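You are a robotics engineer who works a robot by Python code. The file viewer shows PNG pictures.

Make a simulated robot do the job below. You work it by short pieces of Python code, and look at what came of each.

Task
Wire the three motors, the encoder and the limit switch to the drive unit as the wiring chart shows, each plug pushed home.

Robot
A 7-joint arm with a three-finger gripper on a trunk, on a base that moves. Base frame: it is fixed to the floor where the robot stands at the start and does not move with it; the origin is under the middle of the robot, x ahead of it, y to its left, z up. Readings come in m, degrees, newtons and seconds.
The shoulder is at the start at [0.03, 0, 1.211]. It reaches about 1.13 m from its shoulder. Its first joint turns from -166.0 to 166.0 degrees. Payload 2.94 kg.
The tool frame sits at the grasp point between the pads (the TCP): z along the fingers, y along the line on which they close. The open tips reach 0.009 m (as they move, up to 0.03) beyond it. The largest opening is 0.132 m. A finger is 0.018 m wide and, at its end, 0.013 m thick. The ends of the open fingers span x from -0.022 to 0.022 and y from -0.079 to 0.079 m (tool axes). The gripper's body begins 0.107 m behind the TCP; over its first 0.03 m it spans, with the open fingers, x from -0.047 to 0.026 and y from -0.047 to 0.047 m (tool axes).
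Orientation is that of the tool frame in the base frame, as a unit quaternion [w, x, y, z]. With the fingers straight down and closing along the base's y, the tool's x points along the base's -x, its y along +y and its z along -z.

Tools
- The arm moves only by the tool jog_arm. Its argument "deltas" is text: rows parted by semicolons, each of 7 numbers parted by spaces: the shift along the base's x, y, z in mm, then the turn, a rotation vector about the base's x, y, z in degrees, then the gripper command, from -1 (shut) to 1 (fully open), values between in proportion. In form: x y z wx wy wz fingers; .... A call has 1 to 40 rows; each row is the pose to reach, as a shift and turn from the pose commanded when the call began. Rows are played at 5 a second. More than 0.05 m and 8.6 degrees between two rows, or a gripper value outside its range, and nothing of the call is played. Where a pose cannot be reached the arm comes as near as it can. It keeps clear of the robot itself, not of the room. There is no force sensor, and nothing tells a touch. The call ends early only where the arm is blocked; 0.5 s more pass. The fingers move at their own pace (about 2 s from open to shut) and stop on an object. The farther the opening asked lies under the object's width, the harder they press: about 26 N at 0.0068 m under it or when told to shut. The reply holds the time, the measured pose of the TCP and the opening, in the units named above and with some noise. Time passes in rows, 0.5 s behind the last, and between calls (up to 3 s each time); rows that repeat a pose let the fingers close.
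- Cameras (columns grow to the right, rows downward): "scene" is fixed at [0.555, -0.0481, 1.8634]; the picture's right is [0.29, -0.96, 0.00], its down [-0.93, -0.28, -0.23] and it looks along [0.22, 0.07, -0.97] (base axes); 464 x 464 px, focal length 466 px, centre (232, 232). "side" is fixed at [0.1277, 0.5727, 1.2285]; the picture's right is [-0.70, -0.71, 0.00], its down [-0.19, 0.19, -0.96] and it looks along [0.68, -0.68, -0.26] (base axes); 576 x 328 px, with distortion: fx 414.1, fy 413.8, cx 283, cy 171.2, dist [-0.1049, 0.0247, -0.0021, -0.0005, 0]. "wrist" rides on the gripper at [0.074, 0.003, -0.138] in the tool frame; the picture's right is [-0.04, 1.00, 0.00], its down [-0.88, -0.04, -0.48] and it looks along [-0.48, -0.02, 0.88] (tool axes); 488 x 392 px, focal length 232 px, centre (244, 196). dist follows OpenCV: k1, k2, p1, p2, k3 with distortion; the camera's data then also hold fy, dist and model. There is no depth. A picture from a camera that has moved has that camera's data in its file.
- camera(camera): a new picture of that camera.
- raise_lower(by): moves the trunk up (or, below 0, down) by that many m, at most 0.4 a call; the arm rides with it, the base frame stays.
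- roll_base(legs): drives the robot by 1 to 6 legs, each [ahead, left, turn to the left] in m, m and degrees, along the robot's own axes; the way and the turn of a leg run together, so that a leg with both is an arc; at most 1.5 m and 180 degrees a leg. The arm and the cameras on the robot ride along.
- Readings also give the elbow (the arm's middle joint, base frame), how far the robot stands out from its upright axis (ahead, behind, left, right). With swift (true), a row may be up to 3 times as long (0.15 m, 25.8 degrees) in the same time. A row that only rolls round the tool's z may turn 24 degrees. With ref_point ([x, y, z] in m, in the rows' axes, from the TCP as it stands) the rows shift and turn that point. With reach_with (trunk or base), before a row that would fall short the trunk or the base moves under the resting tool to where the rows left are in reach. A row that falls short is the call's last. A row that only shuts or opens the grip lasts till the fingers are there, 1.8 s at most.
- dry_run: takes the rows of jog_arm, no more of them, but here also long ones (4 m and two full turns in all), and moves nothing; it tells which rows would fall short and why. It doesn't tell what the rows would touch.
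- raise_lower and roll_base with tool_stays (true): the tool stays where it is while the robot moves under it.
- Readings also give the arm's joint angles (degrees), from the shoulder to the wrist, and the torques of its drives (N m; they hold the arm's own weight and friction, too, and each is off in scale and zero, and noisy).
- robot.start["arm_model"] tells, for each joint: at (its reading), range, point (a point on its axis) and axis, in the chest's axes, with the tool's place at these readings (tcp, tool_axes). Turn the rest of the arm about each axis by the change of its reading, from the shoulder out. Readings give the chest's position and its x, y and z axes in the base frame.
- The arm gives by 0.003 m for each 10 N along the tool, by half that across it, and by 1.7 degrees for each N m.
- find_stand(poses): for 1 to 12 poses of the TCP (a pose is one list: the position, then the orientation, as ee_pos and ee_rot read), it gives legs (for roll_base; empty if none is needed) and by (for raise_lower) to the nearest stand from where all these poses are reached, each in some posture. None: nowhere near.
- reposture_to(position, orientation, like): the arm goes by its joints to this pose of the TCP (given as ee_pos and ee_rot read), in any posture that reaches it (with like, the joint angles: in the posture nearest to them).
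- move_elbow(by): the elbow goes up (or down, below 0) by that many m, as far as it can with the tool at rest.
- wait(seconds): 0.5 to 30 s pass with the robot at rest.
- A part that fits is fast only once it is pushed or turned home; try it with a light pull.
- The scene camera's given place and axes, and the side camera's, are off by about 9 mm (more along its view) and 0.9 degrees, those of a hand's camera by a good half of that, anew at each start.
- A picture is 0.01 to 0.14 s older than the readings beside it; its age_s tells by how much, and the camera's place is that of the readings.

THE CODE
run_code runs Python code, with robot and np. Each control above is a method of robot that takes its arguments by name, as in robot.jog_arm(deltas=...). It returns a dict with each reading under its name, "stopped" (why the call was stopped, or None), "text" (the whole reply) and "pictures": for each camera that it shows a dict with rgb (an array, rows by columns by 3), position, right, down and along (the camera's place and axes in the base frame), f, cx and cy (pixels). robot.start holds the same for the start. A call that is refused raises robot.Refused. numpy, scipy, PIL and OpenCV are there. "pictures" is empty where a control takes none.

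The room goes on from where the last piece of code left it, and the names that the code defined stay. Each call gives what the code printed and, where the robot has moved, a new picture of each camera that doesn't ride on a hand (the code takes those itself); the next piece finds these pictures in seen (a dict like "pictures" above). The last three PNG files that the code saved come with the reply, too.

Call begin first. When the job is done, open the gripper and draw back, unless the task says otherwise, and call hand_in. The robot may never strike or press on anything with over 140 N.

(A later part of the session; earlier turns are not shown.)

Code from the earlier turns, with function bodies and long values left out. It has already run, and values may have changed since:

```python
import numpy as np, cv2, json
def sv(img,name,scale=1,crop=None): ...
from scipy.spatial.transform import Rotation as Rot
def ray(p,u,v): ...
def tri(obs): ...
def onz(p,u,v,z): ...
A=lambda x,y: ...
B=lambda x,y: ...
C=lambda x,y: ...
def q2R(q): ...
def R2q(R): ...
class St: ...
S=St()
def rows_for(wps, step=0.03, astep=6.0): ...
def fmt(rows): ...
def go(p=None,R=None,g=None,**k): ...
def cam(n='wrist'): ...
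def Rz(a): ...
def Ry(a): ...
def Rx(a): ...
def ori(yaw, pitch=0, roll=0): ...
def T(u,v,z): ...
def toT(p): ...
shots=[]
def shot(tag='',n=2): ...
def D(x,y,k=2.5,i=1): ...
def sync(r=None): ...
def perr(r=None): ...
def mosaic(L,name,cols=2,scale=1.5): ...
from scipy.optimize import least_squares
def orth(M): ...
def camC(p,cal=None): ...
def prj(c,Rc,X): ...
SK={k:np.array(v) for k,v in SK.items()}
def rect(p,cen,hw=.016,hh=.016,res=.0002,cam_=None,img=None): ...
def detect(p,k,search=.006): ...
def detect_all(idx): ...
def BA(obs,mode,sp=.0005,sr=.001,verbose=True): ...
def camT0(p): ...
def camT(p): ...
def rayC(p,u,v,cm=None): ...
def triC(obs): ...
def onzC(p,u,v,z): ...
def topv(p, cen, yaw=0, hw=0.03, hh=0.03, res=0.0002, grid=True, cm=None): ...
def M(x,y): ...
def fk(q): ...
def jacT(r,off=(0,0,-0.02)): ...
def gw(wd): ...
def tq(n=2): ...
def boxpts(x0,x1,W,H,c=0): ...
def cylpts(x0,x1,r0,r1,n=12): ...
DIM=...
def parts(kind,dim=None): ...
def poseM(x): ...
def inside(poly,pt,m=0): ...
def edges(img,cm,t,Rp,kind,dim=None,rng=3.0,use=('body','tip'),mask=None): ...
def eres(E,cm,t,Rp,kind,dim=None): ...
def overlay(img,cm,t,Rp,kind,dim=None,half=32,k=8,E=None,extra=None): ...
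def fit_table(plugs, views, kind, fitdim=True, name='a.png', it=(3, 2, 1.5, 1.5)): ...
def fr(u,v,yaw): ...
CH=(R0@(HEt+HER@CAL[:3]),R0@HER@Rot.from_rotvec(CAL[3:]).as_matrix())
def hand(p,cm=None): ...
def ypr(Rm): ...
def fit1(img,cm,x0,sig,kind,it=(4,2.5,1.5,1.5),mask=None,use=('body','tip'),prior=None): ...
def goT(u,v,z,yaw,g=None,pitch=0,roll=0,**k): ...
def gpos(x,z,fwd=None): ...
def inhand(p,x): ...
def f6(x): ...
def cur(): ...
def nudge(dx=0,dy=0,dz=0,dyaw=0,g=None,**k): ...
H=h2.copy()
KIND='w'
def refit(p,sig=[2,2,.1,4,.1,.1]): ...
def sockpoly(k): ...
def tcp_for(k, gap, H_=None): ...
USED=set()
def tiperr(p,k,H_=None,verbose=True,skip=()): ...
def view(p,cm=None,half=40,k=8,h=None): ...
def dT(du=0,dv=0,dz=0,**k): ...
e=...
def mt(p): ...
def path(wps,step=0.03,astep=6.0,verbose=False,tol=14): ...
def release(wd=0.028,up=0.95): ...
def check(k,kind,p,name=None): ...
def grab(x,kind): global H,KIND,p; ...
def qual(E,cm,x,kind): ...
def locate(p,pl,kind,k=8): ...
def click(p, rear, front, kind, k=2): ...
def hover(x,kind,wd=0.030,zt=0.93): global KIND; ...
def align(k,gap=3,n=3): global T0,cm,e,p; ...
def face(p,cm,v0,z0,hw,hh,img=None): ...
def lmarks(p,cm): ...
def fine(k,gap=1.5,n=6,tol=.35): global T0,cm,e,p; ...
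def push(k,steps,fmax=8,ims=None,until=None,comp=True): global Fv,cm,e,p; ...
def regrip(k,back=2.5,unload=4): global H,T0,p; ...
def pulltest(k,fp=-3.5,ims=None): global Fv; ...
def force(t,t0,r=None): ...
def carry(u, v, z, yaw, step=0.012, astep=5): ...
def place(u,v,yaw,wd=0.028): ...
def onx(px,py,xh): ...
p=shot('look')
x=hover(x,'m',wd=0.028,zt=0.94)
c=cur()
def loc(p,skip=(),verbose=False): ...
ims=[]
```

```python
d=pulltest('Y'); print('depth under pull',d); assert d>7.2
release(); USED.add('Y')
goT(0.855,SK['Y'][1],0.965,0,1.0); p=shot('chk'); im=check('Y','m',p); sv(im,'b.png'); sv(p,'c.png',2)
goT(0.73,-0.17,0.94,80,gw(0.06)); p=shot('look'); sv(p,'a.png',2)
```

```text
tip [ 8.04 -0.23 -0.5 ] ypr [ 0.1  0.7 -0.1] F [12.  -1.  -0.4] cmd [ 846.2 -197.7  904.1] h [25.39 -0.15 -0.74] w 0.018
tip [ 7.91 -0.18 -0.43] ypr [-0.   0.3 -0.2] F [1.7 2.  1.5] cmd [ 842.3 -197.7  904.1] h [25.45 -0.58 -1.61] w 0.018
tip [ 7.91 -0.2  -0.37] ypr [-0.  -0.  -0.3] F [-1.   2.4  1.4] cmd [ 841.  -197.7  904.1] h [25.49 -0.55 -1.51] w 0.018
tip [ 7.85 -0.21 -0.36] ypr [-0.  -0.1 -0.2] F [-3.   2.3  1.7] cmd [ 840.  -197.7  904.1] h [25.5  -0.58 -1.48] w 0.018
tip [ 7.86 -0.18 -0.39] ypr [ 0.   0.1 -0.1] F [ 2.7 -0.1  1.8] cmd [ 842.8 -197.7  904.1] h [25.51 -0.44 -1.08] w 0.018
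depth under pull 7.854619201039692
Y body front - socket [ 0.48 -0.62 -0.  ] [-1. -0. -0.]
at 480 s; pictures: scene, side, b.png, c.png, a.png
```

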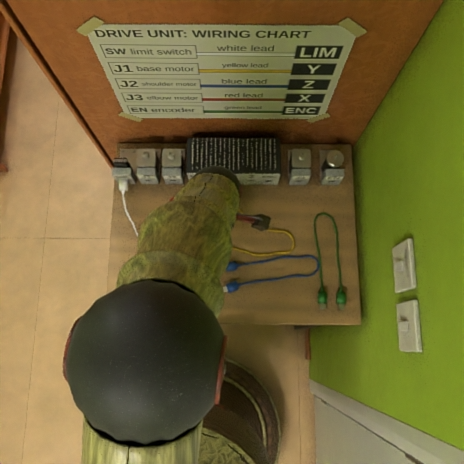

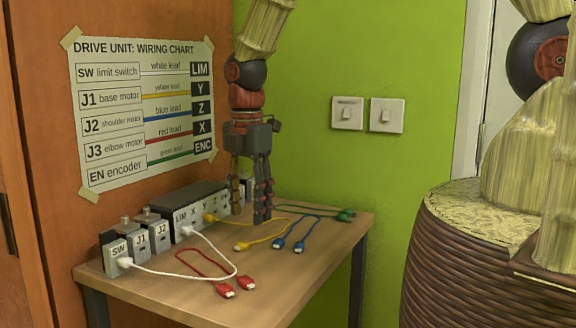

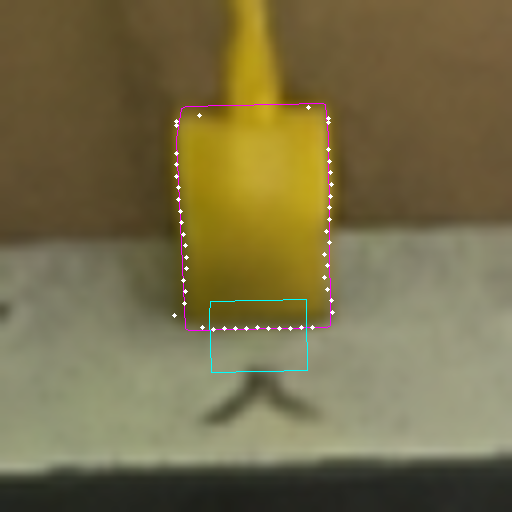

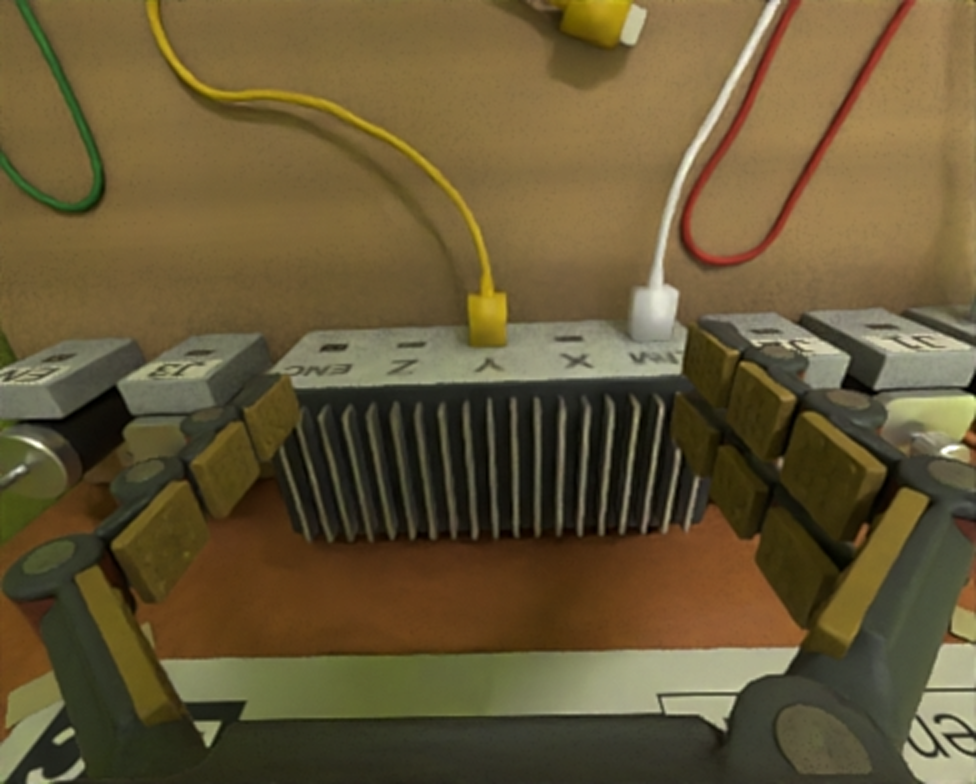

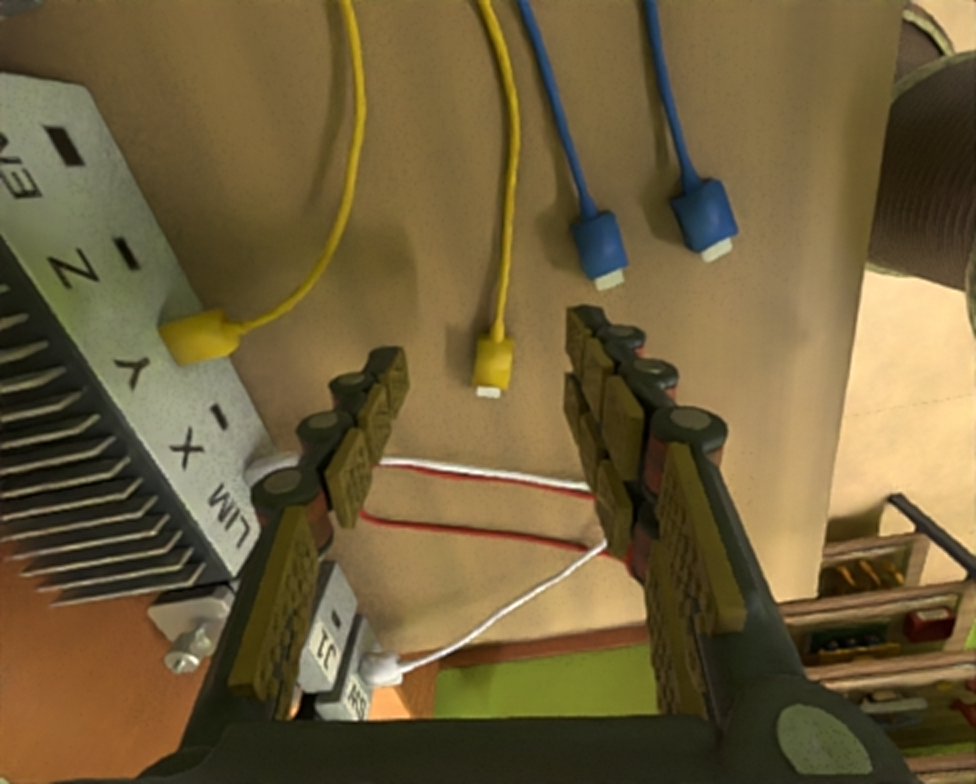

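```python
x,im=click(p,(497,343),(490,386),'m')
x=hover(x,'m',wd=0.029,zt=0.93); assert S.q[1]>0.55
grab(x,'m'); assert abs(S.last['gripper_width']-0.018)<0.001
c=cur(); goT(c[0],c[1],0.97,c[3],step=.012)
goT(0.75,-0.05,0.98,40,step=.012); goT(0.79,-0.003,0.95,0,step=.012)
align('J1',n=1); fine('J1')
```

```text
click [ 735.08 -138.84  856.5    71.1    -0.      0.  ] (54, 0.93)
hover0 [ 734.53 -138.03  856.5    70.7    -0.      0.  ] (61, 0.84)
hover [ 734.87 -138.84  856.5    70.56   -0.      0.  ] [ 24.62  -1.23 -46.66  -0.25  -0.31  -0.18] (70, 0.9) 0.0287
down [ 735.38 -137.54  856.5    69.96   -0.      0.  ] [ 25.58  -1.12 -25.88  -0.91  -0.32  -0.16] F [ 0.  -0.3 -0.5]
down [ 734.01 -139.18  856.5    70.25    0.     -0.  ] [ 22.45   0.44 -23.65  -0.66  -0.39  -0.1 ] F [ 0.  -0.3 -0.4]
down [ 734.92 -138.52  856.5    69.95   -0.      0.  ] [ 24.87   0.49 -24.72  -0.83  -0.47  -0.15] F [-0.  -0.3 -0.3]
closed [ 24.26  -0.14 -24.73  -0.46  -0.47  -0.14] z from this view -0.0247 0.0178
lift [ 24.24   0.01 -24.71  -0.08  -0.47  -0.14] 0.0178
H [ 24.25  -0.07 -24.7   -0.27  -0.47  -0.14]
pre [ 24.3   -0.13 -24.71  -0.22  -0.47  -0.14] 0.0178
loc [ 0.13  0.22 -0.91  0.04 -0.    0.01] X(0.1,0.1) J1(-0.4,0.3) L-158(-0.0,-0.1) L-111(0.1,-0.1) L-125(-0.0,0.0) L-118(-0.0,0.0) L-8(0.2,-0.2)
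tip-socket [-15.04   0.02  -0.5 ] ypr [-0.2  -0.35  0.12] cmd err [ 0.01  0.02 -0.49]
loc [-0.76  0.78  0.73 -0.02 -0.03 -0.01] X(0.2,-0.0) J2(0.1,0.2) L-158(-0.2,-0.1) L-111(0.0,-0.0) L-125(-0.1,-0.1) L-118(-0.2,0.1) L-64(0.1,-0.0) L-8(0.0,-0.1) L56(0.1,-0.1)
tip-socket [-2.82 -0.6  -0.71] ypr [ 0.28 -0.29  0.04] cmd err [ 0.21 -0.82 -1.18]
inhand [ 24.48  -0.06 -24.71   0.09  -0.47  -0.14]
fine [-2.83 -0.62 -0.72] [ 0.28 -0.29  0.04]
fine [-2.47  0.01  0.22] [ 0.25 -0.36 -0.03]
at 513 s; pictures: scene, side, b.png, a.png, c.png
```

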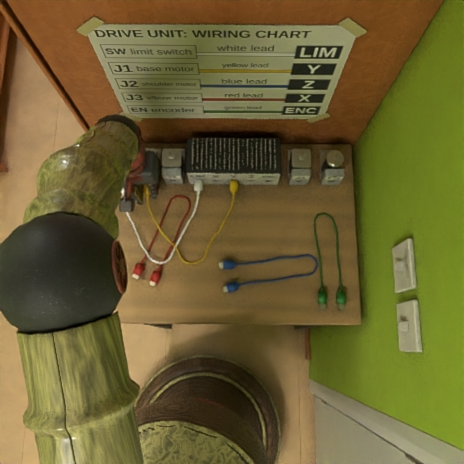

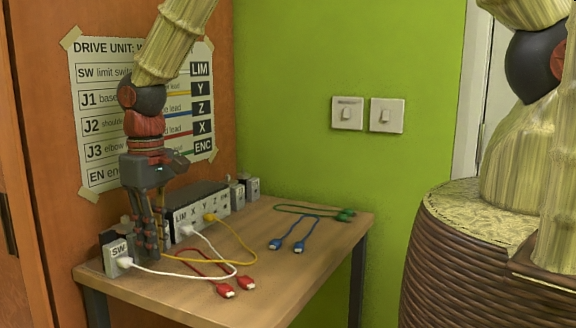

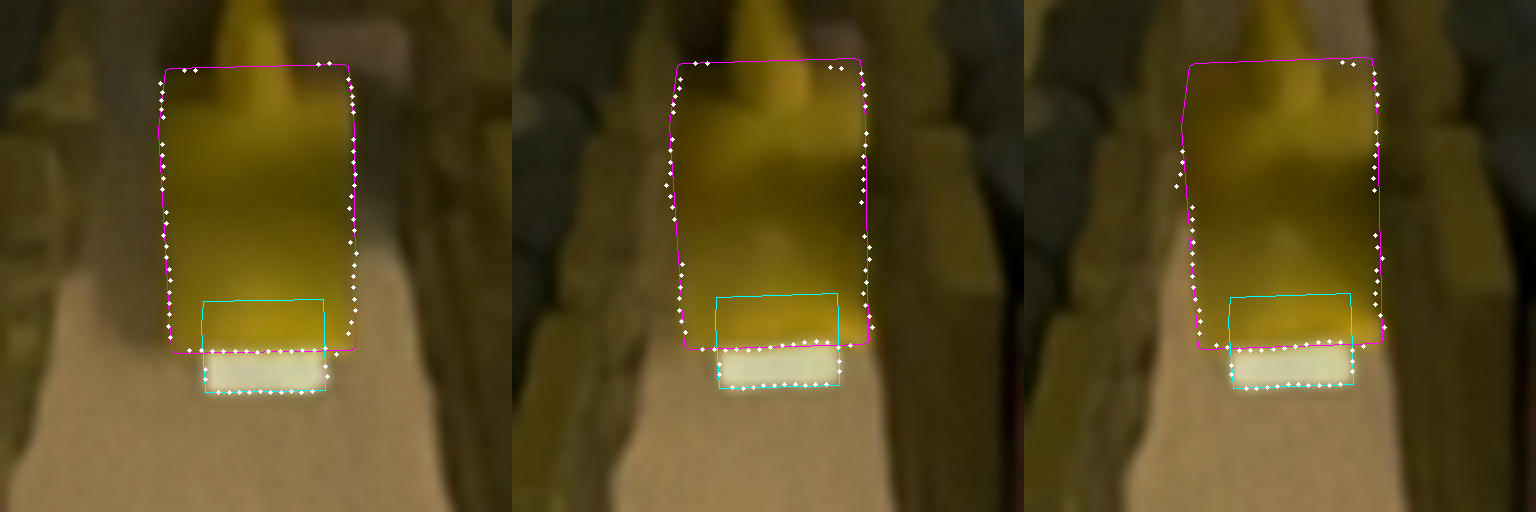

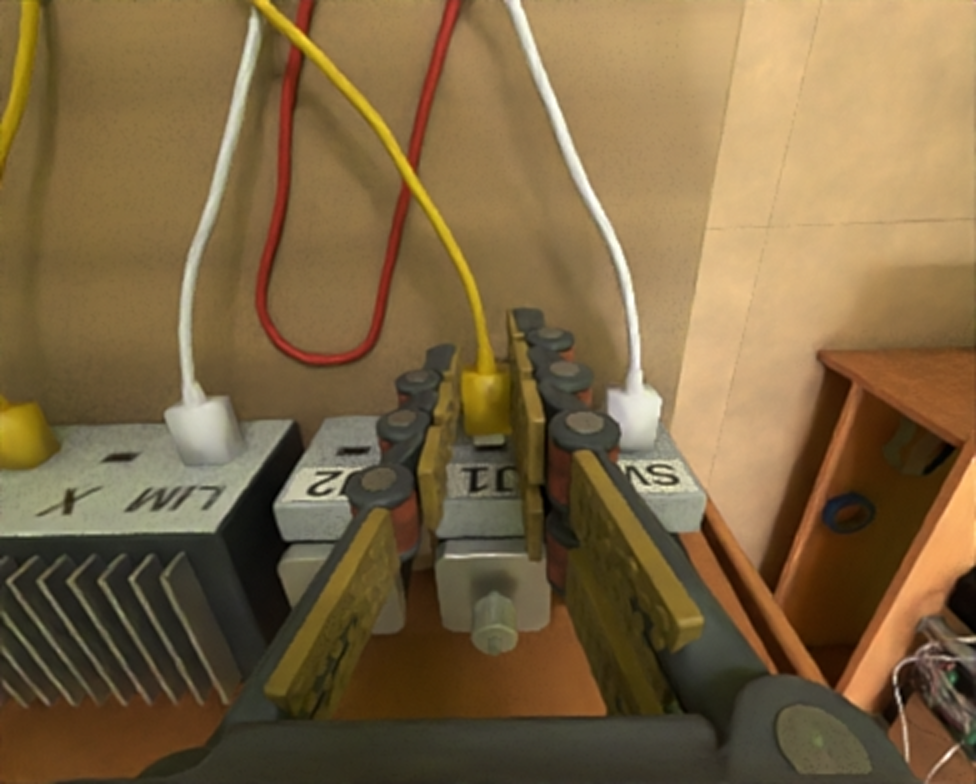

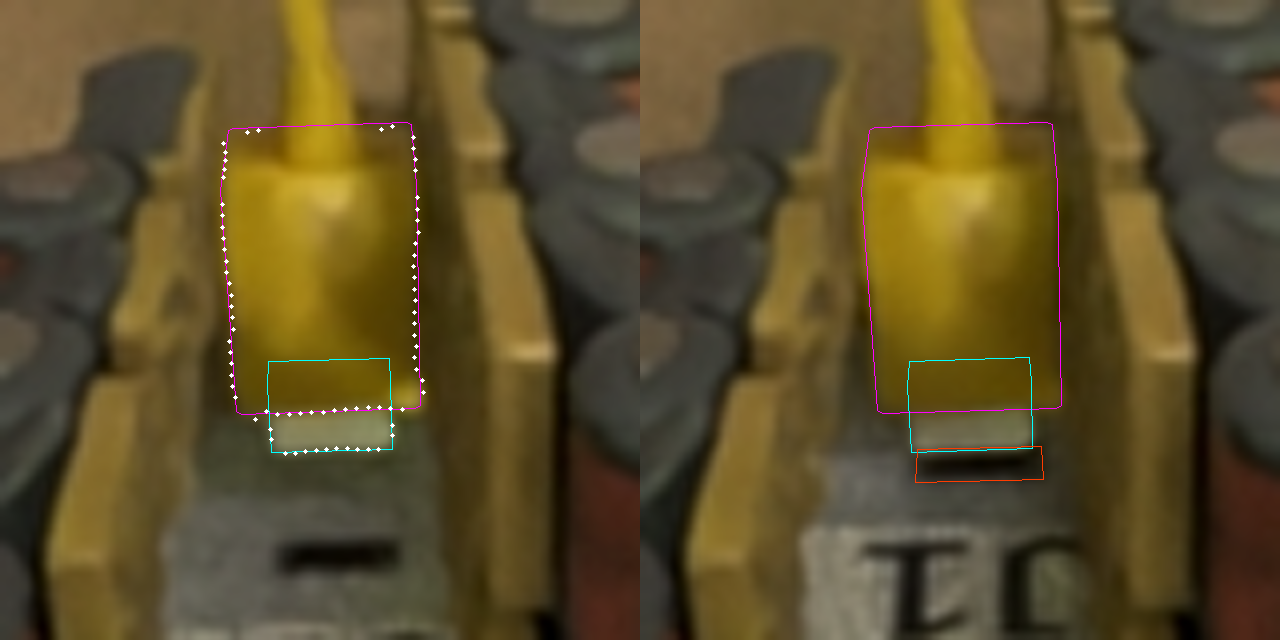

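```python
def insert(k):
    global Fv
    l=DIM[KIND][3]; ims=[]
    ok=push(k,[1.2]*10,6,ims,until=1.9)
    if ok and e[0]>1.9:
        push(k,[1.5]*16,16,ims)
        if e[0]>l-1.3:
            d=pulltest(k); print('depth under pull',round(d,2),'of',l); mosaic(ims[::2],'a.png',4,1); return d>l-1.3
    print('NOT IN'); mosaic(ims,'a.png',4,1); return False
def finish(k,wd=0.028):
    release(wd); USED.add(k)
    goT(0.855,SK[k][1],0.965,0,gw(0.06)); p=shot('chk'); im=check(k,KIND,p); sv(im,'b.png'); return p
ok=insert('J1')
```

```text
tip [-1.17 -0.41  0.33] ypr [ 0.2 -0.4 -0. ] F [ 0.  -0.2 -0.2] cmd [833.3  -3.1 905.1] h [24.14 -0.07  0.04] w 0.0178
tip [-0.22 -0.22  0.1 ] ypr [ 0.3 -0.3  0.1] F [0.5 0.1 0.6] cmd [834.5  -2.9 904.9] h [24.17 -0.17 -0.33] w 0.0178
tip [ 0.75  0.01 -0.1 ] ypr [ 0.2 -0.3 -0. ] F [1.8 0.9 0.6] cmd [835.7  -2.8 904.9] h [24.01 -0.21 -0.38] w 0.0178
tip [ 1.22 -0.02  0.02] ypr [ 0.4 -0.2  0.1] F [ 3.3 -0.6  1. ] cmd [836.9  -2.8 904.9] h [23.77 -0.23 -0.45] w 0.0178
tip [ 1.73 -0.08  0.04] ypr [ 0.4 -0.1  0.1] F [ 5.1 -0.7  0.9] cmd [838.1  -2.8 904.9] h [24.3  -0.29 -0.66] w 0.0178
tip [ 2.01 -0.03 -0.04] ypr [ 0.2 -0.1 -0. ] F [5.9 1.  0.5] cmd [839.3  -2.8 904.9] h [24.42 -0.47 -1.16] w 0.0178
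tip [2.85 0.24 0.02] ypr [ 0.2  0.  -0.1] F [6.8 1.3 0.6] cmd [840.8  -2.8 904.9] h [24.8  -0.39 -0.94] w 0.0178
tip [ 3.63  0.16 -0.14] ypr [0.3 0.  0. ] F [ 8.7 -0.7  0.6] cmd [842.3  -2.9 904.8] h [24.75 -0.46 -1.24] w 0.0178
tip [6.57 0.3  0.01] ypr [ 0.2  0.  -0. ] F [6.7 1.2 1.4] cmd [843.8  -2.8 904.8] h [25.22 -0.66 -1.61] w 0.0178
tip [ 7.39  0.24 -0.21] ypr [ 0.3 -0.  -0. ] F [ 7.4 -0.2  1.2] cmd [845.3  -2.9 904.6] h [25.17 -0.56 -1.4 ] w 0.0178
tip [ 7.84  0.27 -0.18] ypr [0.4 0.1 0. ] F [10.1 -0.7 -0.4] cmd [846.8  -2.9 904.5] h [24.59 -0.5  -1.29] w 0.0178
tip [ 7.97  0.37 -0.53] ypr [0.5 0.3 0.1] F [12.5 -0.7  0.3] cmd [848.3  -2.8 904.6] h [24.88 -0.8  -2.19] w 0.0178
tip [ 8.08  0.36 -0.72] ypr [0.5 0.5 0. ] F [15.2 -1.2 -0.6] cmd [849.8  -2.8 904.5] h [24.76 -0.76 -2.  ] w 0.0178
tip [ 8.05  0.36 -0.89] ypr [0.5 0.8 0. ] F [18.  -1.  -1.1] cmd [851.3  -2.7 904.6] h [24.47 -0.68 -1.79] w 0.0178
tip [ 8.07  0.38 -0.83] ypr [0.4 0.3 0.1] F [ 9.8 -0.3 -0.6] cmd [847.3  -2.7 904.6] h [24.44 -0.65 -1.69] w 0.0178
tip [ 8.1   0.36 -0.85] ypr [ 0.4 -0.2 -0. ] F [ 2.9 -0.5  1.3] cmd [844.   -2.7 904.6] h [25.7  -0.64 -1.47] w 0.0178
tip [ 7.99  0.31 -0.77] ypr [ 0.4 -0.4  0.1] F [-4.5 -1.4  3.1] cmd [842.4  -2.7 904.6] h [25.02 -0.63 -1.56] w 0.0178
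tip [ 7.91  0.33 -0.71] ypr [ 0.4 -0.1  0.1] F [ 2.3 -1.9  3.6] cmd [845.2  -2.7 904.6] h [24.79 -0.65 -1.63] w 0.0178
depth under pull 7.99 of 7.9
at 540 s; pictures: scene, side, a.png
```

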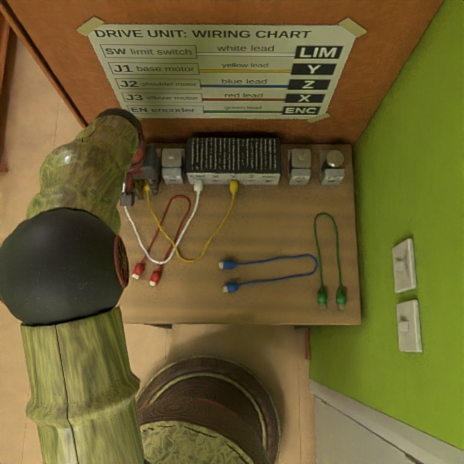

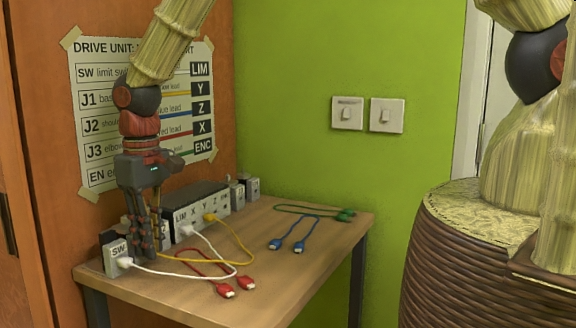

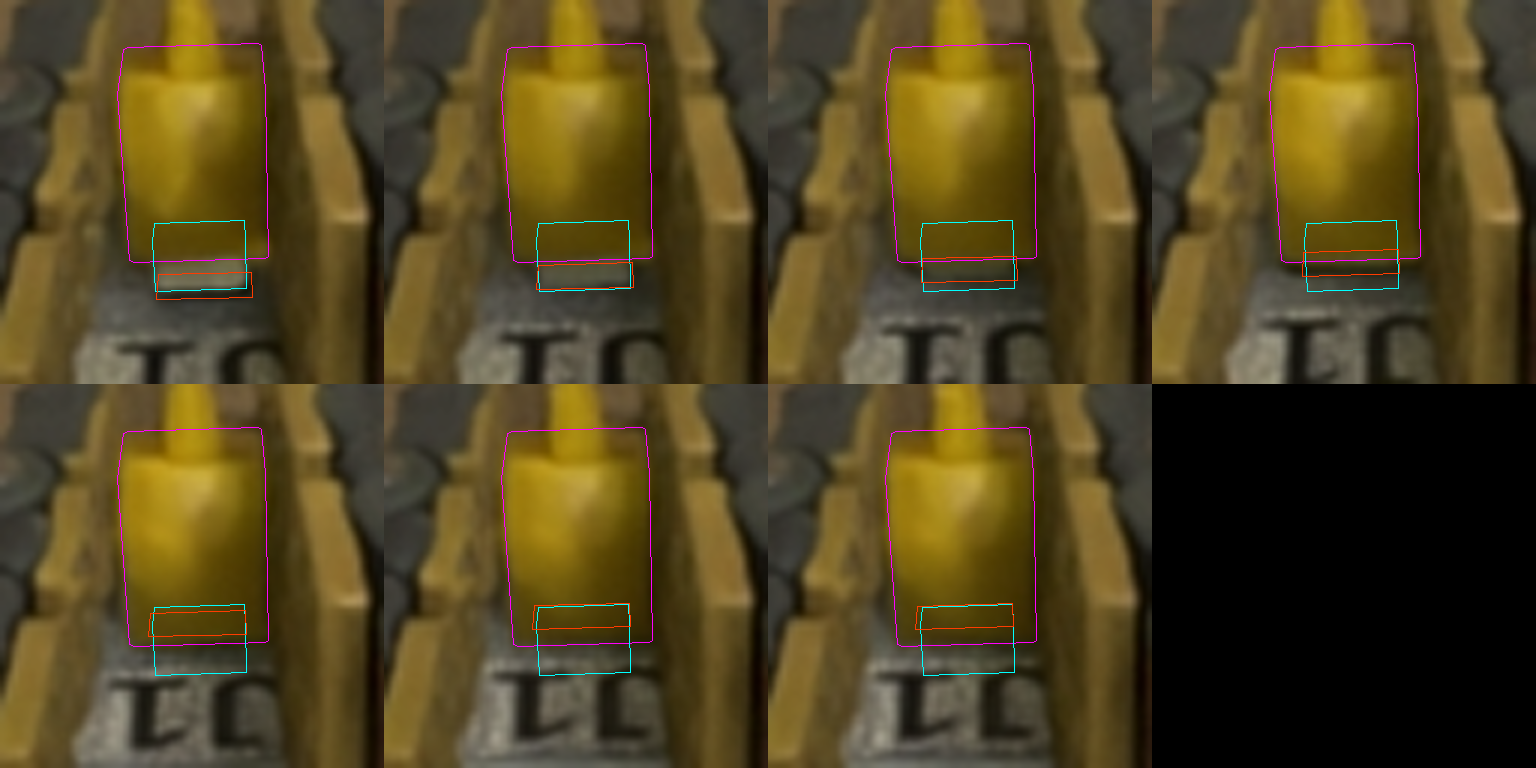

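```python
dT(0,0.2,-0.5); p=finish('J1'); sv(p,'c.png',2)
goT(0.65,-0.20,0.94,92,gw(0.07)); p=shot('look'); sv(p,'a.png',2)
```

```text
J1 body front - socket [ 0.06 -0.53 -0.  ] [-1. -0.  0.]
at 552 s; pictures: scene, side, b.png, c.png, a.png
```

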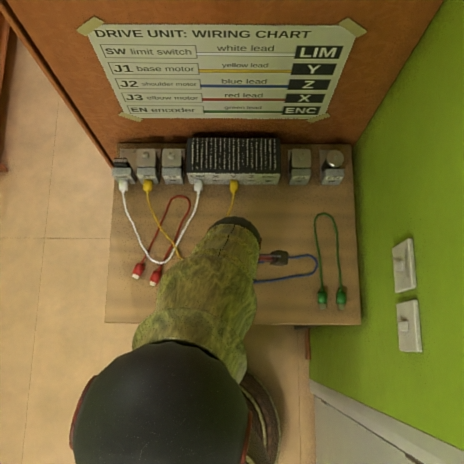

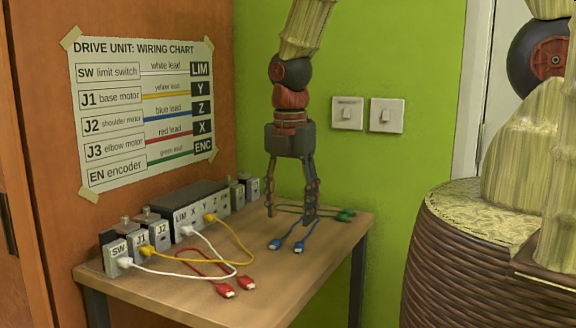

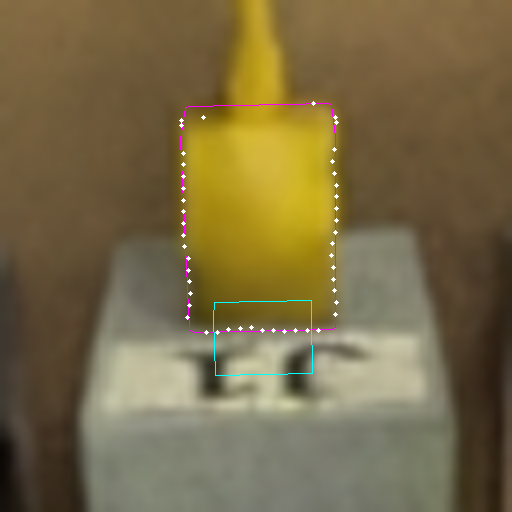

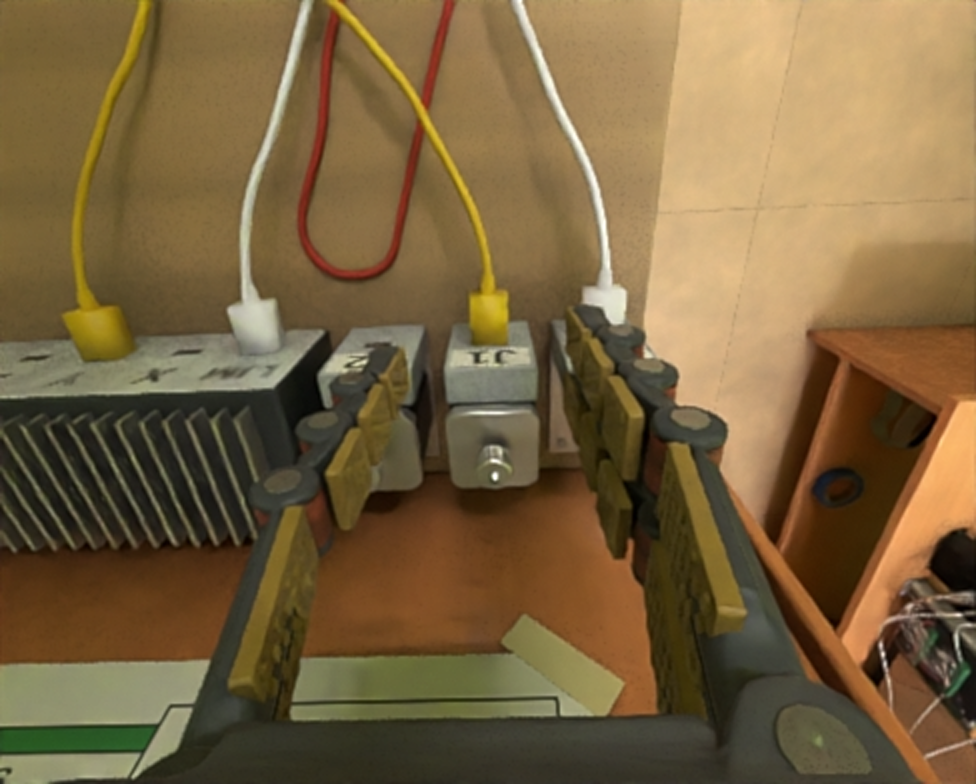

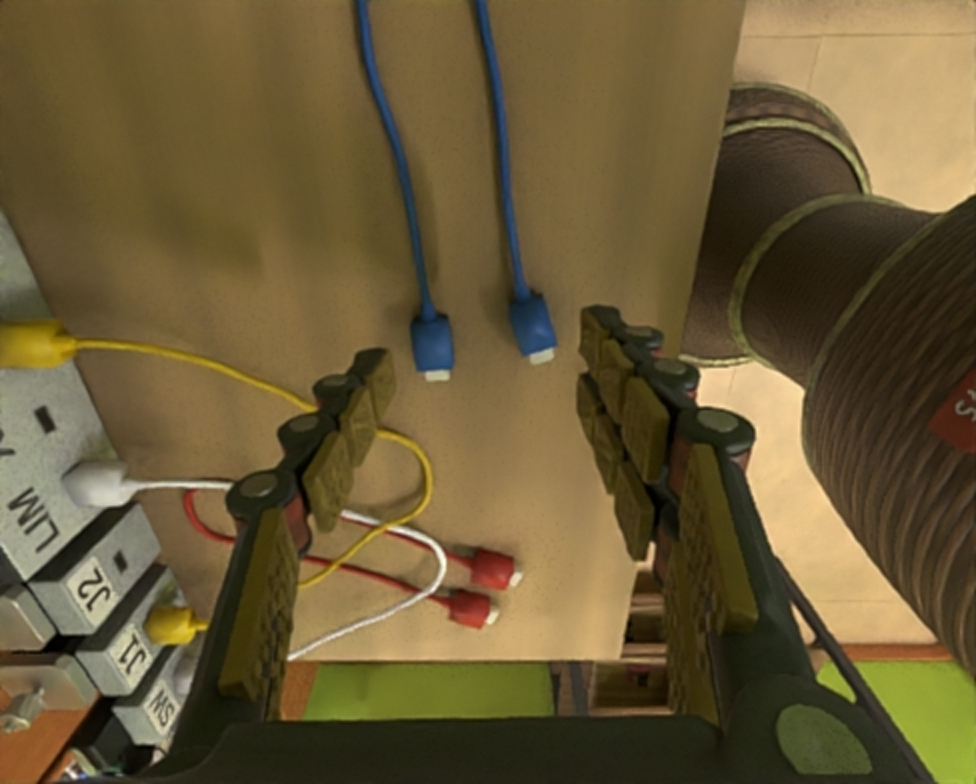

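```python
x,im=click(p,(431,319),(435,370),'m'); xB1,_=click(p,(529,300),(539,350),'m')
x=hover(x,'m',wd=0.029,zt=0.93); assert S.q[1]>0.7
grab(x,'m'); assert abs(S.last['gripper_width']-0.018)<0.001
c=cur(); goT(c[0],c[1],0.92,c[3],step=.012)
goT(0.77,-0.238,0.925,20,step=.012)
align('Z',n=1); fine('Z')
```

```text
click [ 674.99 -176.54  856.5    94.87    0.      0.  ] (57, 0.95)
click [ 622.4  -186.37  856.5   107.85   -0.     -0.  ] (58, 0.98)
hover0 [ 674.88 -178.07  856.5    95.2     0.     -0.  ] (59, 1.0)
hover [ 674.76 -178.45  856.5    95.62   -0.     -0.  ] [ 25.61  -1.26 -45.2    0.33  -0.36  -0.27] (69, 0.99) 0.0284
down [ 674.68 -177.06  856.5    95.8     0.     -0.  ] [ 26.73  -1.71 -25.26  -0.01   0.22  -0.29] F [ 0.   0.2 -0.4]
down [ 674.67 -178.47  856.5    94.89   -0.     -0.  ] [ 22.59   0.15 -24.36  -0.89   0.08  -0.35] F [-0.  -0.1 -0.4]
down [ 674.48 -176.64  856.5    94.84   -0.      0.  ] [ 24.06   0.36 -25.16  -0.94   0.17  -0.38] F [0.  0.3 0.2]
closed [ 24.11  -0.3  -25.16  -1.28   0.16  -0.37] z from this view -0.025 0.0183
lift [ 24.13  -0.18 -25.11  -1.38   0.15  -0.37] 0.0183
H [ 24.12  -0.24 -25.1   -1.33   0.16  -0.37]
pre [ 24.09  -0.21 -25.1   -0.52   0.17  -0.36] 0.0183
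loc [-1.09 -0.07 -0.17  0.03  0.   -0.1 ] J3(-0.1,0.0) X(0.0,0.1) L-344(-0.1,-0.1) L-352(0.0,-0.2) L-238(0.1,0.0) L-158(-0.1,0.0) L-111(-0.0,-0.1) L-125(0.0,-0.0) L-118(0.1,0.1)
tip-socket [-15.39  -0.72  -0.79] ypr [-0.01  0.35 -0.29] cmd err [-0.3  -0.75 -0.66]
loc [ 0.08 -0.22 -0.75  0.03  0.    0.02] J3(-0.2,0.0) X(-0.2,0.1) L-344(0.1,-0.0) L-352(0.2,-0.2) L-238(-0.2,0.3) L-158(0.0,-0.0) L-111(-0.0,-0.1) L-125(0.1,-0.0) L-118(-0.0,-0.1)
tip-socket [-2.45 -0.48 -1.02] ypr [-0.01  0.27 -0.28] cmd err [ 0.21 -1.23 -1.73]
inhand [ 24.14  -0.32 -25.1   -0.82   0.15  -0.36]
fine [-2.46 -0.49 -1.02] [-0.02  0.27 -0.28]
fine [-2.2   0.15  0.14] [-0.04  0.4  -0.31]
at 582 s; pictures: scene, side, b.png, a.png, c.png
```

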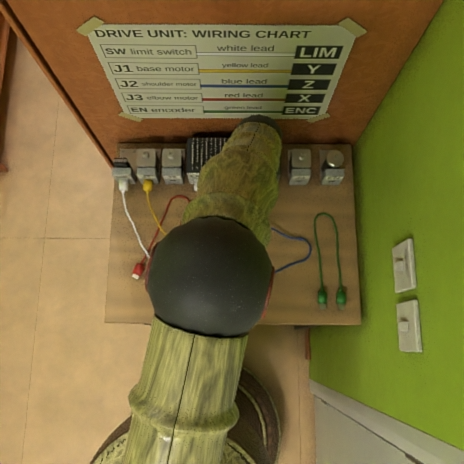

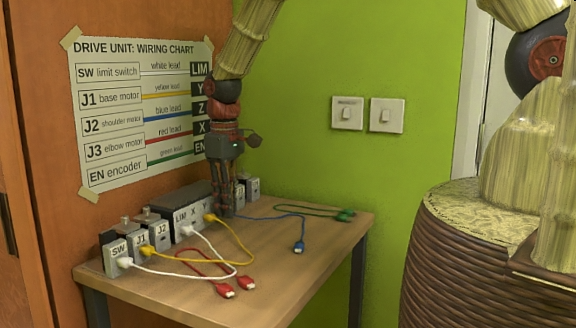

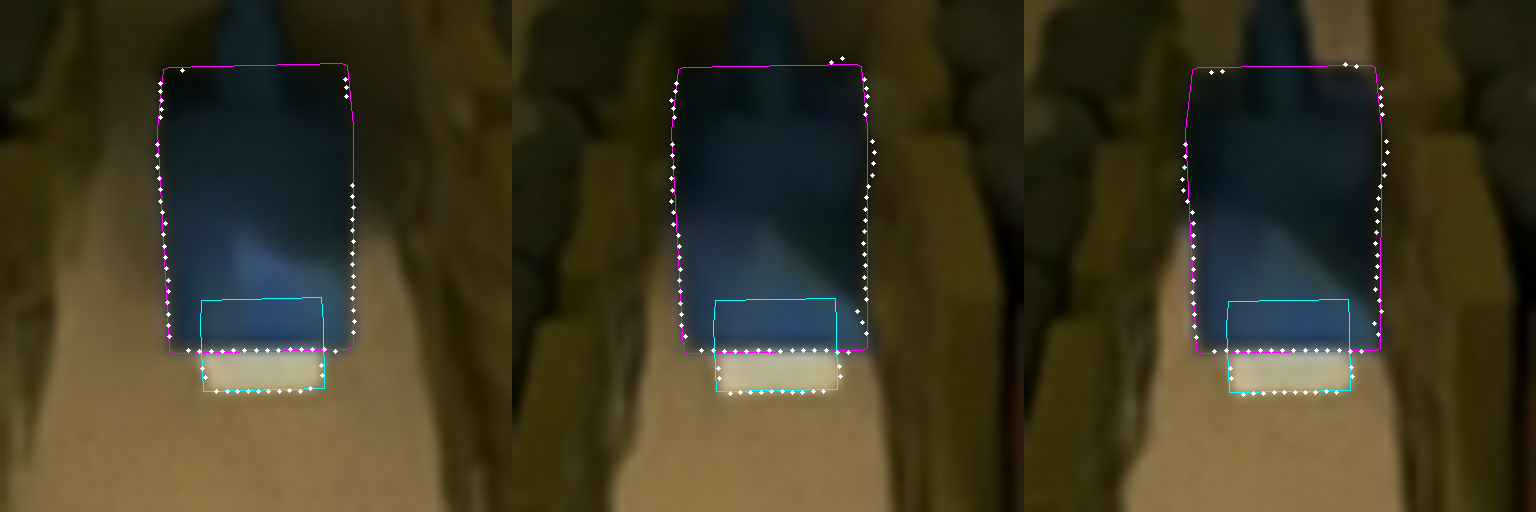

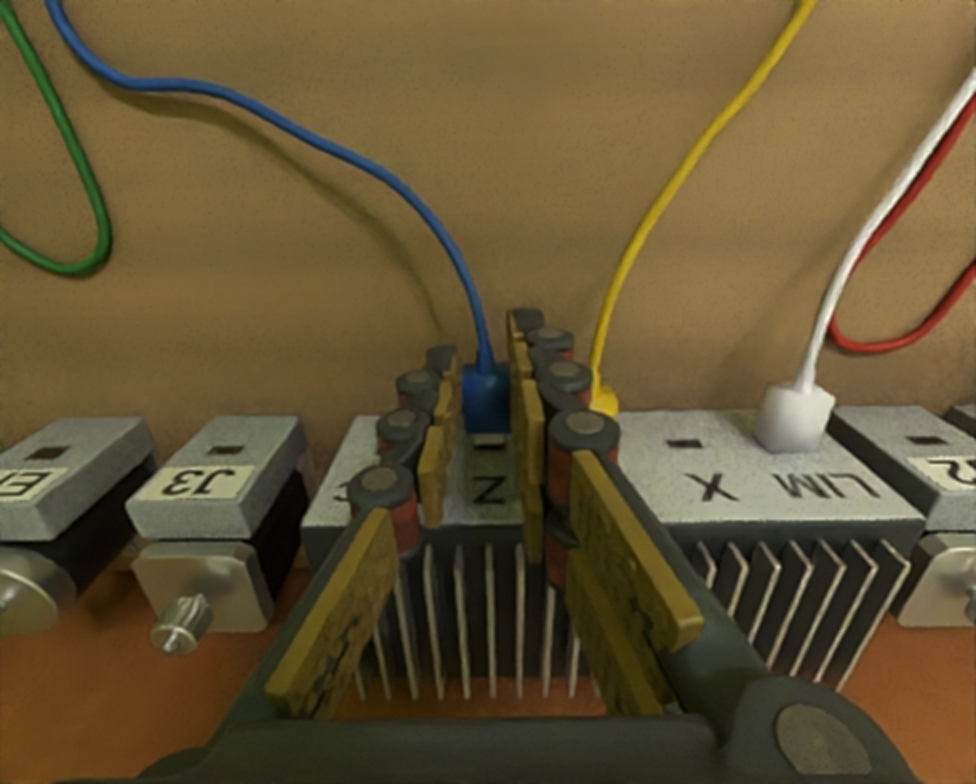

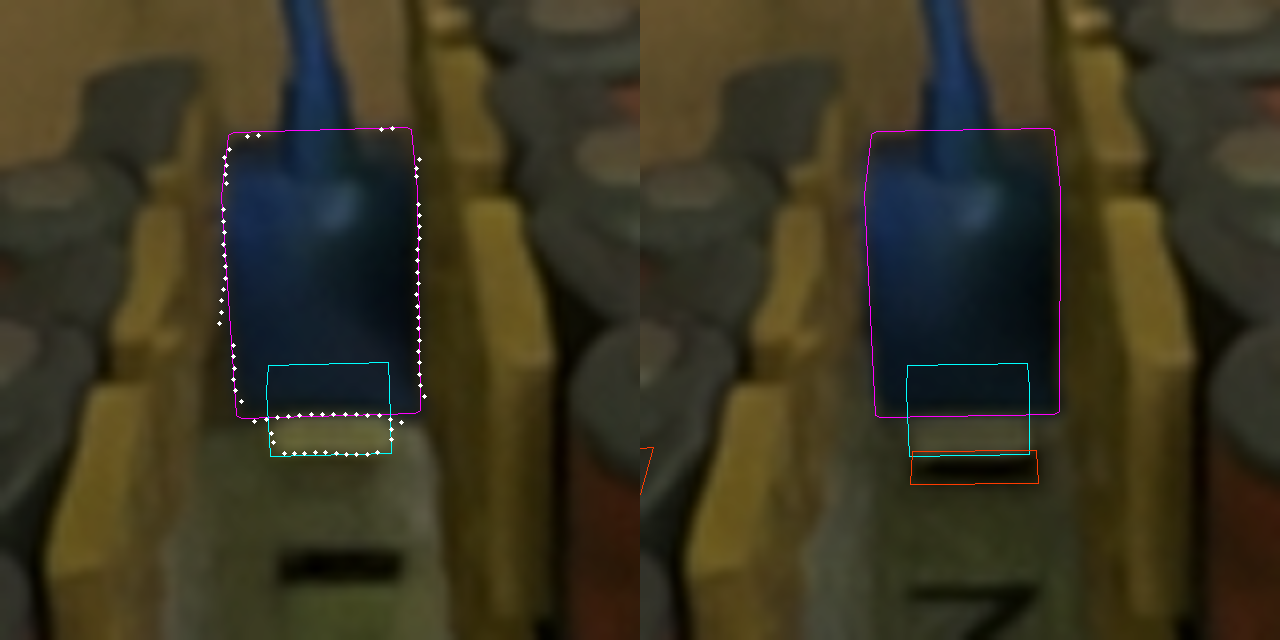

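```python
H[3]=-0.75; nudge(dyaw=-0.55,dy=0.3); fine('Z'); ok=insert('Z')
```

```text
fine [-1.98  0.36  0.34] [ 0.09  0.53 -0.3 ]
fine [-2.67 -0.06 -0.49] [ 0.1   0.54 -0.27]
fine [-1.8  -0.56  0.12] [ 0.05  0.42 -0.32]
fine [-1.65 -0.28  0.19] [ 0.07  0.44 -0.32]
tip [-0.42  0.2   0.27] ypr [ 0.1  0.5 -0.2] F [ 0.  -0.   0.8] cmd [ 834.7 -237.1  906. ] h [23.78 -0.33 -0.92] w 0.0183
tip [ 0.52 -0.24  0.01] ypr [ 0.2  0.6 -0.2] F [ 1.2 -0.2  1.6] cmd [ 835.9 -237.2  905.9] h [23.78 -0.38 -1.17] w 0.0183
tip [ 1.41  0.16 -0.01] ypr [ 0.1  0.5 -0.3] F [2.1 0.8 1.5] cmd [ 837.1 -237.2  905.9] h [23.87 -0.3  -1.11] w 0.0183
tip [ 1.76  0.11 -0.04] ypr [ 0.2  0.6 -0.2] F [ 3.  -0.3  1.3] cmd [ 838.3 -237.2  905.9] h [24.06 -0.33 -1.18] w 0.0183
tip [ 2.23 -0.01 -0.04] ypr [ 0.2  0.9 -0.1] F [ 4.3 -0.4  2.8] cmd [ 839.5 -237.2  905.9] h [24.   -0.41 -1.44] w 0.0183
tip [ 3.11 -0.06 -0.07] ypr [ 0.2  0.8 -0.1] F [ 6.3 -0.5  1.4] cmd [ 841.  -237.2  905.9] h [23.76 -0.42 -1.48] w 0.0183
tip [ 4.06 -0.1  -0.13] ypr [ 0.1  1.  -0.2] F [ 8.6 -0.4  2. ] cmd [ 842.5 -237.2  905.8] h [24.29 -0.32 -1.09] w 0.0183
tip [ 4.59  0.04 -0.17] ypr [-0.1  1.  -0.3] F [10.   1.2  2.2] cmd [ 844.  -237.1  905.6] h [24.35 -0.37 -1.21] w 0.0183
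tip [ 7.73 -0.14 -0.21] ypr [ 0.1  0.9 -0.2] F [ 6.2 -0.1  2.8] cmd [ 845.5 -237.2  905.3] h [24.22 -0.39 -1.22] w 0.0183
tip [ 8.18 -0.16 -0.24] ypr [ 0.   0.9 -0.2] F [8.2 1.5 3.2] cmd [ 847.  -237.2  905.1] h [24.11 -0.41 -1.29] w 0.0183
tip [ 8.23 -0.05 -0.24] ypr [ 0.   0.9 -0.3] F [11.5 -0.3  0.7] cmd [ 848.5 -237.4  904.7] h [24.06 -0.41 -1.36] w 0.0183
tip [ 8.64  0.04 -1.34] ypr [ 0.2  1.3 -0.2] F [14.7 -0.7  2. ] cmd [ 850.  -237.3  904.7] h [24.11 -0.44 -1.32] w 0.0183
tip [ 8.7   0.02 -1.49] ypr [ 0.1  1.5 -0.2] F [16.8  1.4  2. ] cmd [ 851.5 -237.3  904.5] h [24.13 -0.47 -1.44] w 0.0183
tip [ 8.72  0.01 -1.47] ypr [ 0.1  1.  -0.3] F [9.9 1.4 0.8] cmd [ 847.5 -237.3  904.5] h [24.11 -0.5  -1.55] w 0.0183
tip [ 8.69 -0.   -1.41] ypr [ 0.2  0.6 -0.3] F [ 3.5 -0.8  1.2] cmd [ 844.1 -237.3  904.5] h [24.08 -0.47 -1.36] w 0.0183
tip [ 8.65  0.02 -1.36] ypr [ 0.2  0.3 -0.3] F [-0.3 -2.1 -1.2] cmd [ 842.4 -237.3  904.5] h [24.12 -0.41 -1.16] w 0.0183
tip [ 8.6   0.01 -1.39] ypr [ 0.1  0.1 -0.4] F [-3.8 -0.5 -1.9] cmd [ 841.4 -237.3  904.5] h [24.14 -0.49 -1.47] w 0.0183
tip [ 8.55 -0.06 -1.37] ypr [-0.   0.5 -0.3] F [0.3 1.7 0.4] cmd [ 844.2 -237.3  904.5] h [24.12 -0.52 -1.49] w 0.0183
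depth under pull 8.6 of 7.9
at 615 s; pictures: scene, side, a.png
```

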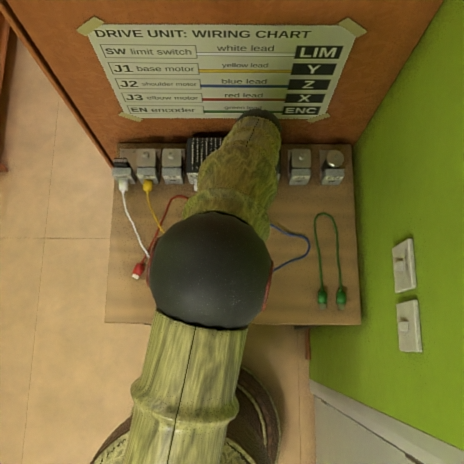

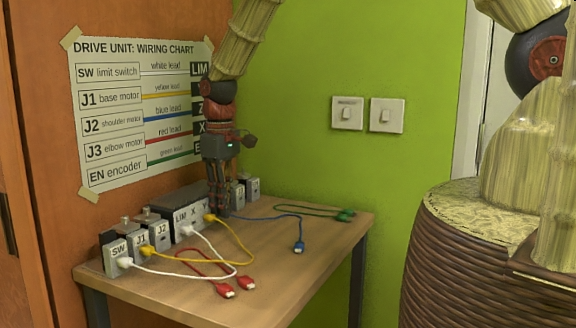

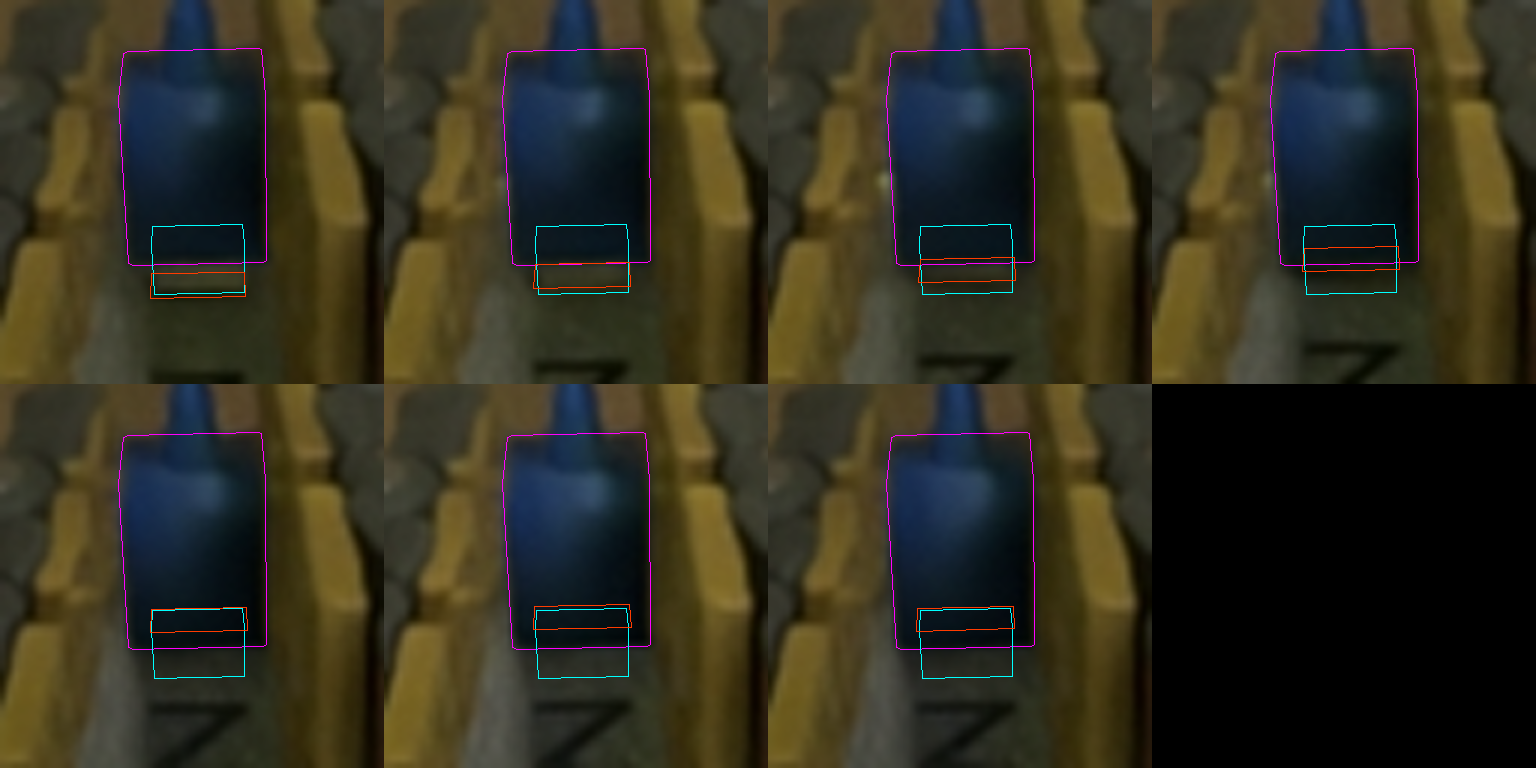

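```python
for q in shots[-11:]:
    cm,ob=loc(q,('Z',)); print((toT(q['r']['ee_pos'])*1e3).round(1),(hand(q)[0]*1e3).round(1),(hand(q,cm)[0]*1e3).round(1),len(ob))
ims=[]; push('Z',[3,3,1.5,1.5,1.5],23,ims,comp=False); d=pulltest('Z',-5,ims); mosaic(ims[::2],'a.png',4,1)
```

```text
[ 838.8 -237.5  905.5] [ 839.4 -237.8  905.2] [ 839.3 -238.4  904.8] 9
[ 842.4 -239.2  904.8] [ 842.7 -238.4  904.7] [ 842.4 -238.7  904.7] 8
[ 842.9 -239.1  904.8] [ 843.  -238.7  904.6] [ 842.9 -238.6  904.7] 8
[ 842.9 -239.1  904.7] [ 843.2 -239.2  904.8] [ 842.9 -238.5  904.7] 8
[ 842.7 -238.4  904.6] [ 843.6 -238.3  904.1] [ 843.6 -238.5  903.8] 8
[ 843.8 -238.4  904.2] [ 843.4 -238.6  904.2] [ 843.7 -238.5  903.8] 8
[ 843.6 -238.4  904. ] [ 843.8 -238.3  903.9] [ 843.5 -238.4  903.5] 8
[ 843.4 -238.4  903.8] [ 843.5 -238.7  903.6] [ 843.3 -238.5  903.4] 8
[ 843.2 -238.5  903.7] [ 843.3 -238.3  903.4] [ 843.1 -238.5  903.2] 8
[ 843.8 -238.2  902.7] [ 843.2 -238.3  902.9] [ 843.  -238.4  903.1] 8
[ 844.  -238.2  902.8] [ 843.3 -238.3  903. ] [ 843.1 -238.5  903.3] 8
tip [ 8.66 -0.02 -1.47] ypr [ 0.1  0.9 -0.3] F [8.8 0.8 1.4] cmd [ 847.2 -237.3  904.5] h [24.11 -0.48 -1.43] w 0.0183
tip [ 8.7   0.   -1.52] ypr [ 0.   1.3 -0.3] F [13.4  2.7  0.9] cmd [ 850.2 -237.3  904.5] h [24.1  -0.48 -1.38] w 0.0183
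tip [ 8.69 -0.09 -1.53] ypr [ 0.1  1.4 -0.2] F [15.7  2.5  0.4] cmd [ 851.7 -237.3  904.5] h [24.09 -0.48 -1.38] w 0.0183
tip [ 8.75 -0.01 -1.79] ypr [ 0.2  1.8 -0.1] F [19.8  0.3  0.9] cmd [ 853.2 -237.3  904.5] h [24.1  -0.5  -1.47] w 0.0183
tip [ 8.85 -0.01 -1.92] ypr [ 0.2  1.9 -0.1] F [22.3 -0.3  0.8] cmd [ 854.7 -237.3  904.5] h [24.11 -0.48 -1.33] w 0.0183
tip [ 8.85  0.05 -1.93] ypr [ 0.1  1.5 -0.2] F [14.3  0.   0.7] cmd [ 850.7 -237.3  904.5] h [24.08 -0.54 -1.51] w 0.0183
tip [ 8.71 -0.06 -1.77] ypr [ 0.   1.  -0.3] F [5.6 2.2 1.9] cmd [ 846.7 -237.3  904.5] h [24.1  -0.53 -1.44] w 0.0183
tip [ 8.67 -0.02 -1.73] ypr [ 0.   0.7 -0.4] F [1.1 2.3 1.7] cmd [ 844.  -237.3  904.5] h [24.11 -0.55 -1.55] w 0.0183
tip [ 8.64 -0.04 -1.74] ypr [ 0.1  0.2 -0.4] F [-3.3  1.9  0.5] cmd [ 842.5 -237.3  904.5] h [24.24 -0.53 -1.47] w 0.0183
tip [ 8.63 -0.04 -1.74] ypr [ 0.1  0.2 -0.4] F [-3.8  1.9  1.1] cmd [ 841.5 -237.3  904.5] h [24.26 -0.54 -1.46] w 0.0183
tip [ 7.42  0.04 -1.72] ypr [ 0.1  0.2 -0.3] F [-7.5 -0.6  2.2] cmd [ 840.5 -237.3  904.5] h [25.15 -0.4  -0.96] w 0.0183
tip [ 7.33  0.02 -1.76] ypr [ 0.2  0.5 -0.2] F [ 0.1 -1.6  1.2] cmd [ 843.3 -237.3  904.5] h [24.74 -0.43 -1.12] w 0.0183
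at 633 s; pictures: scene, side, a.png
```

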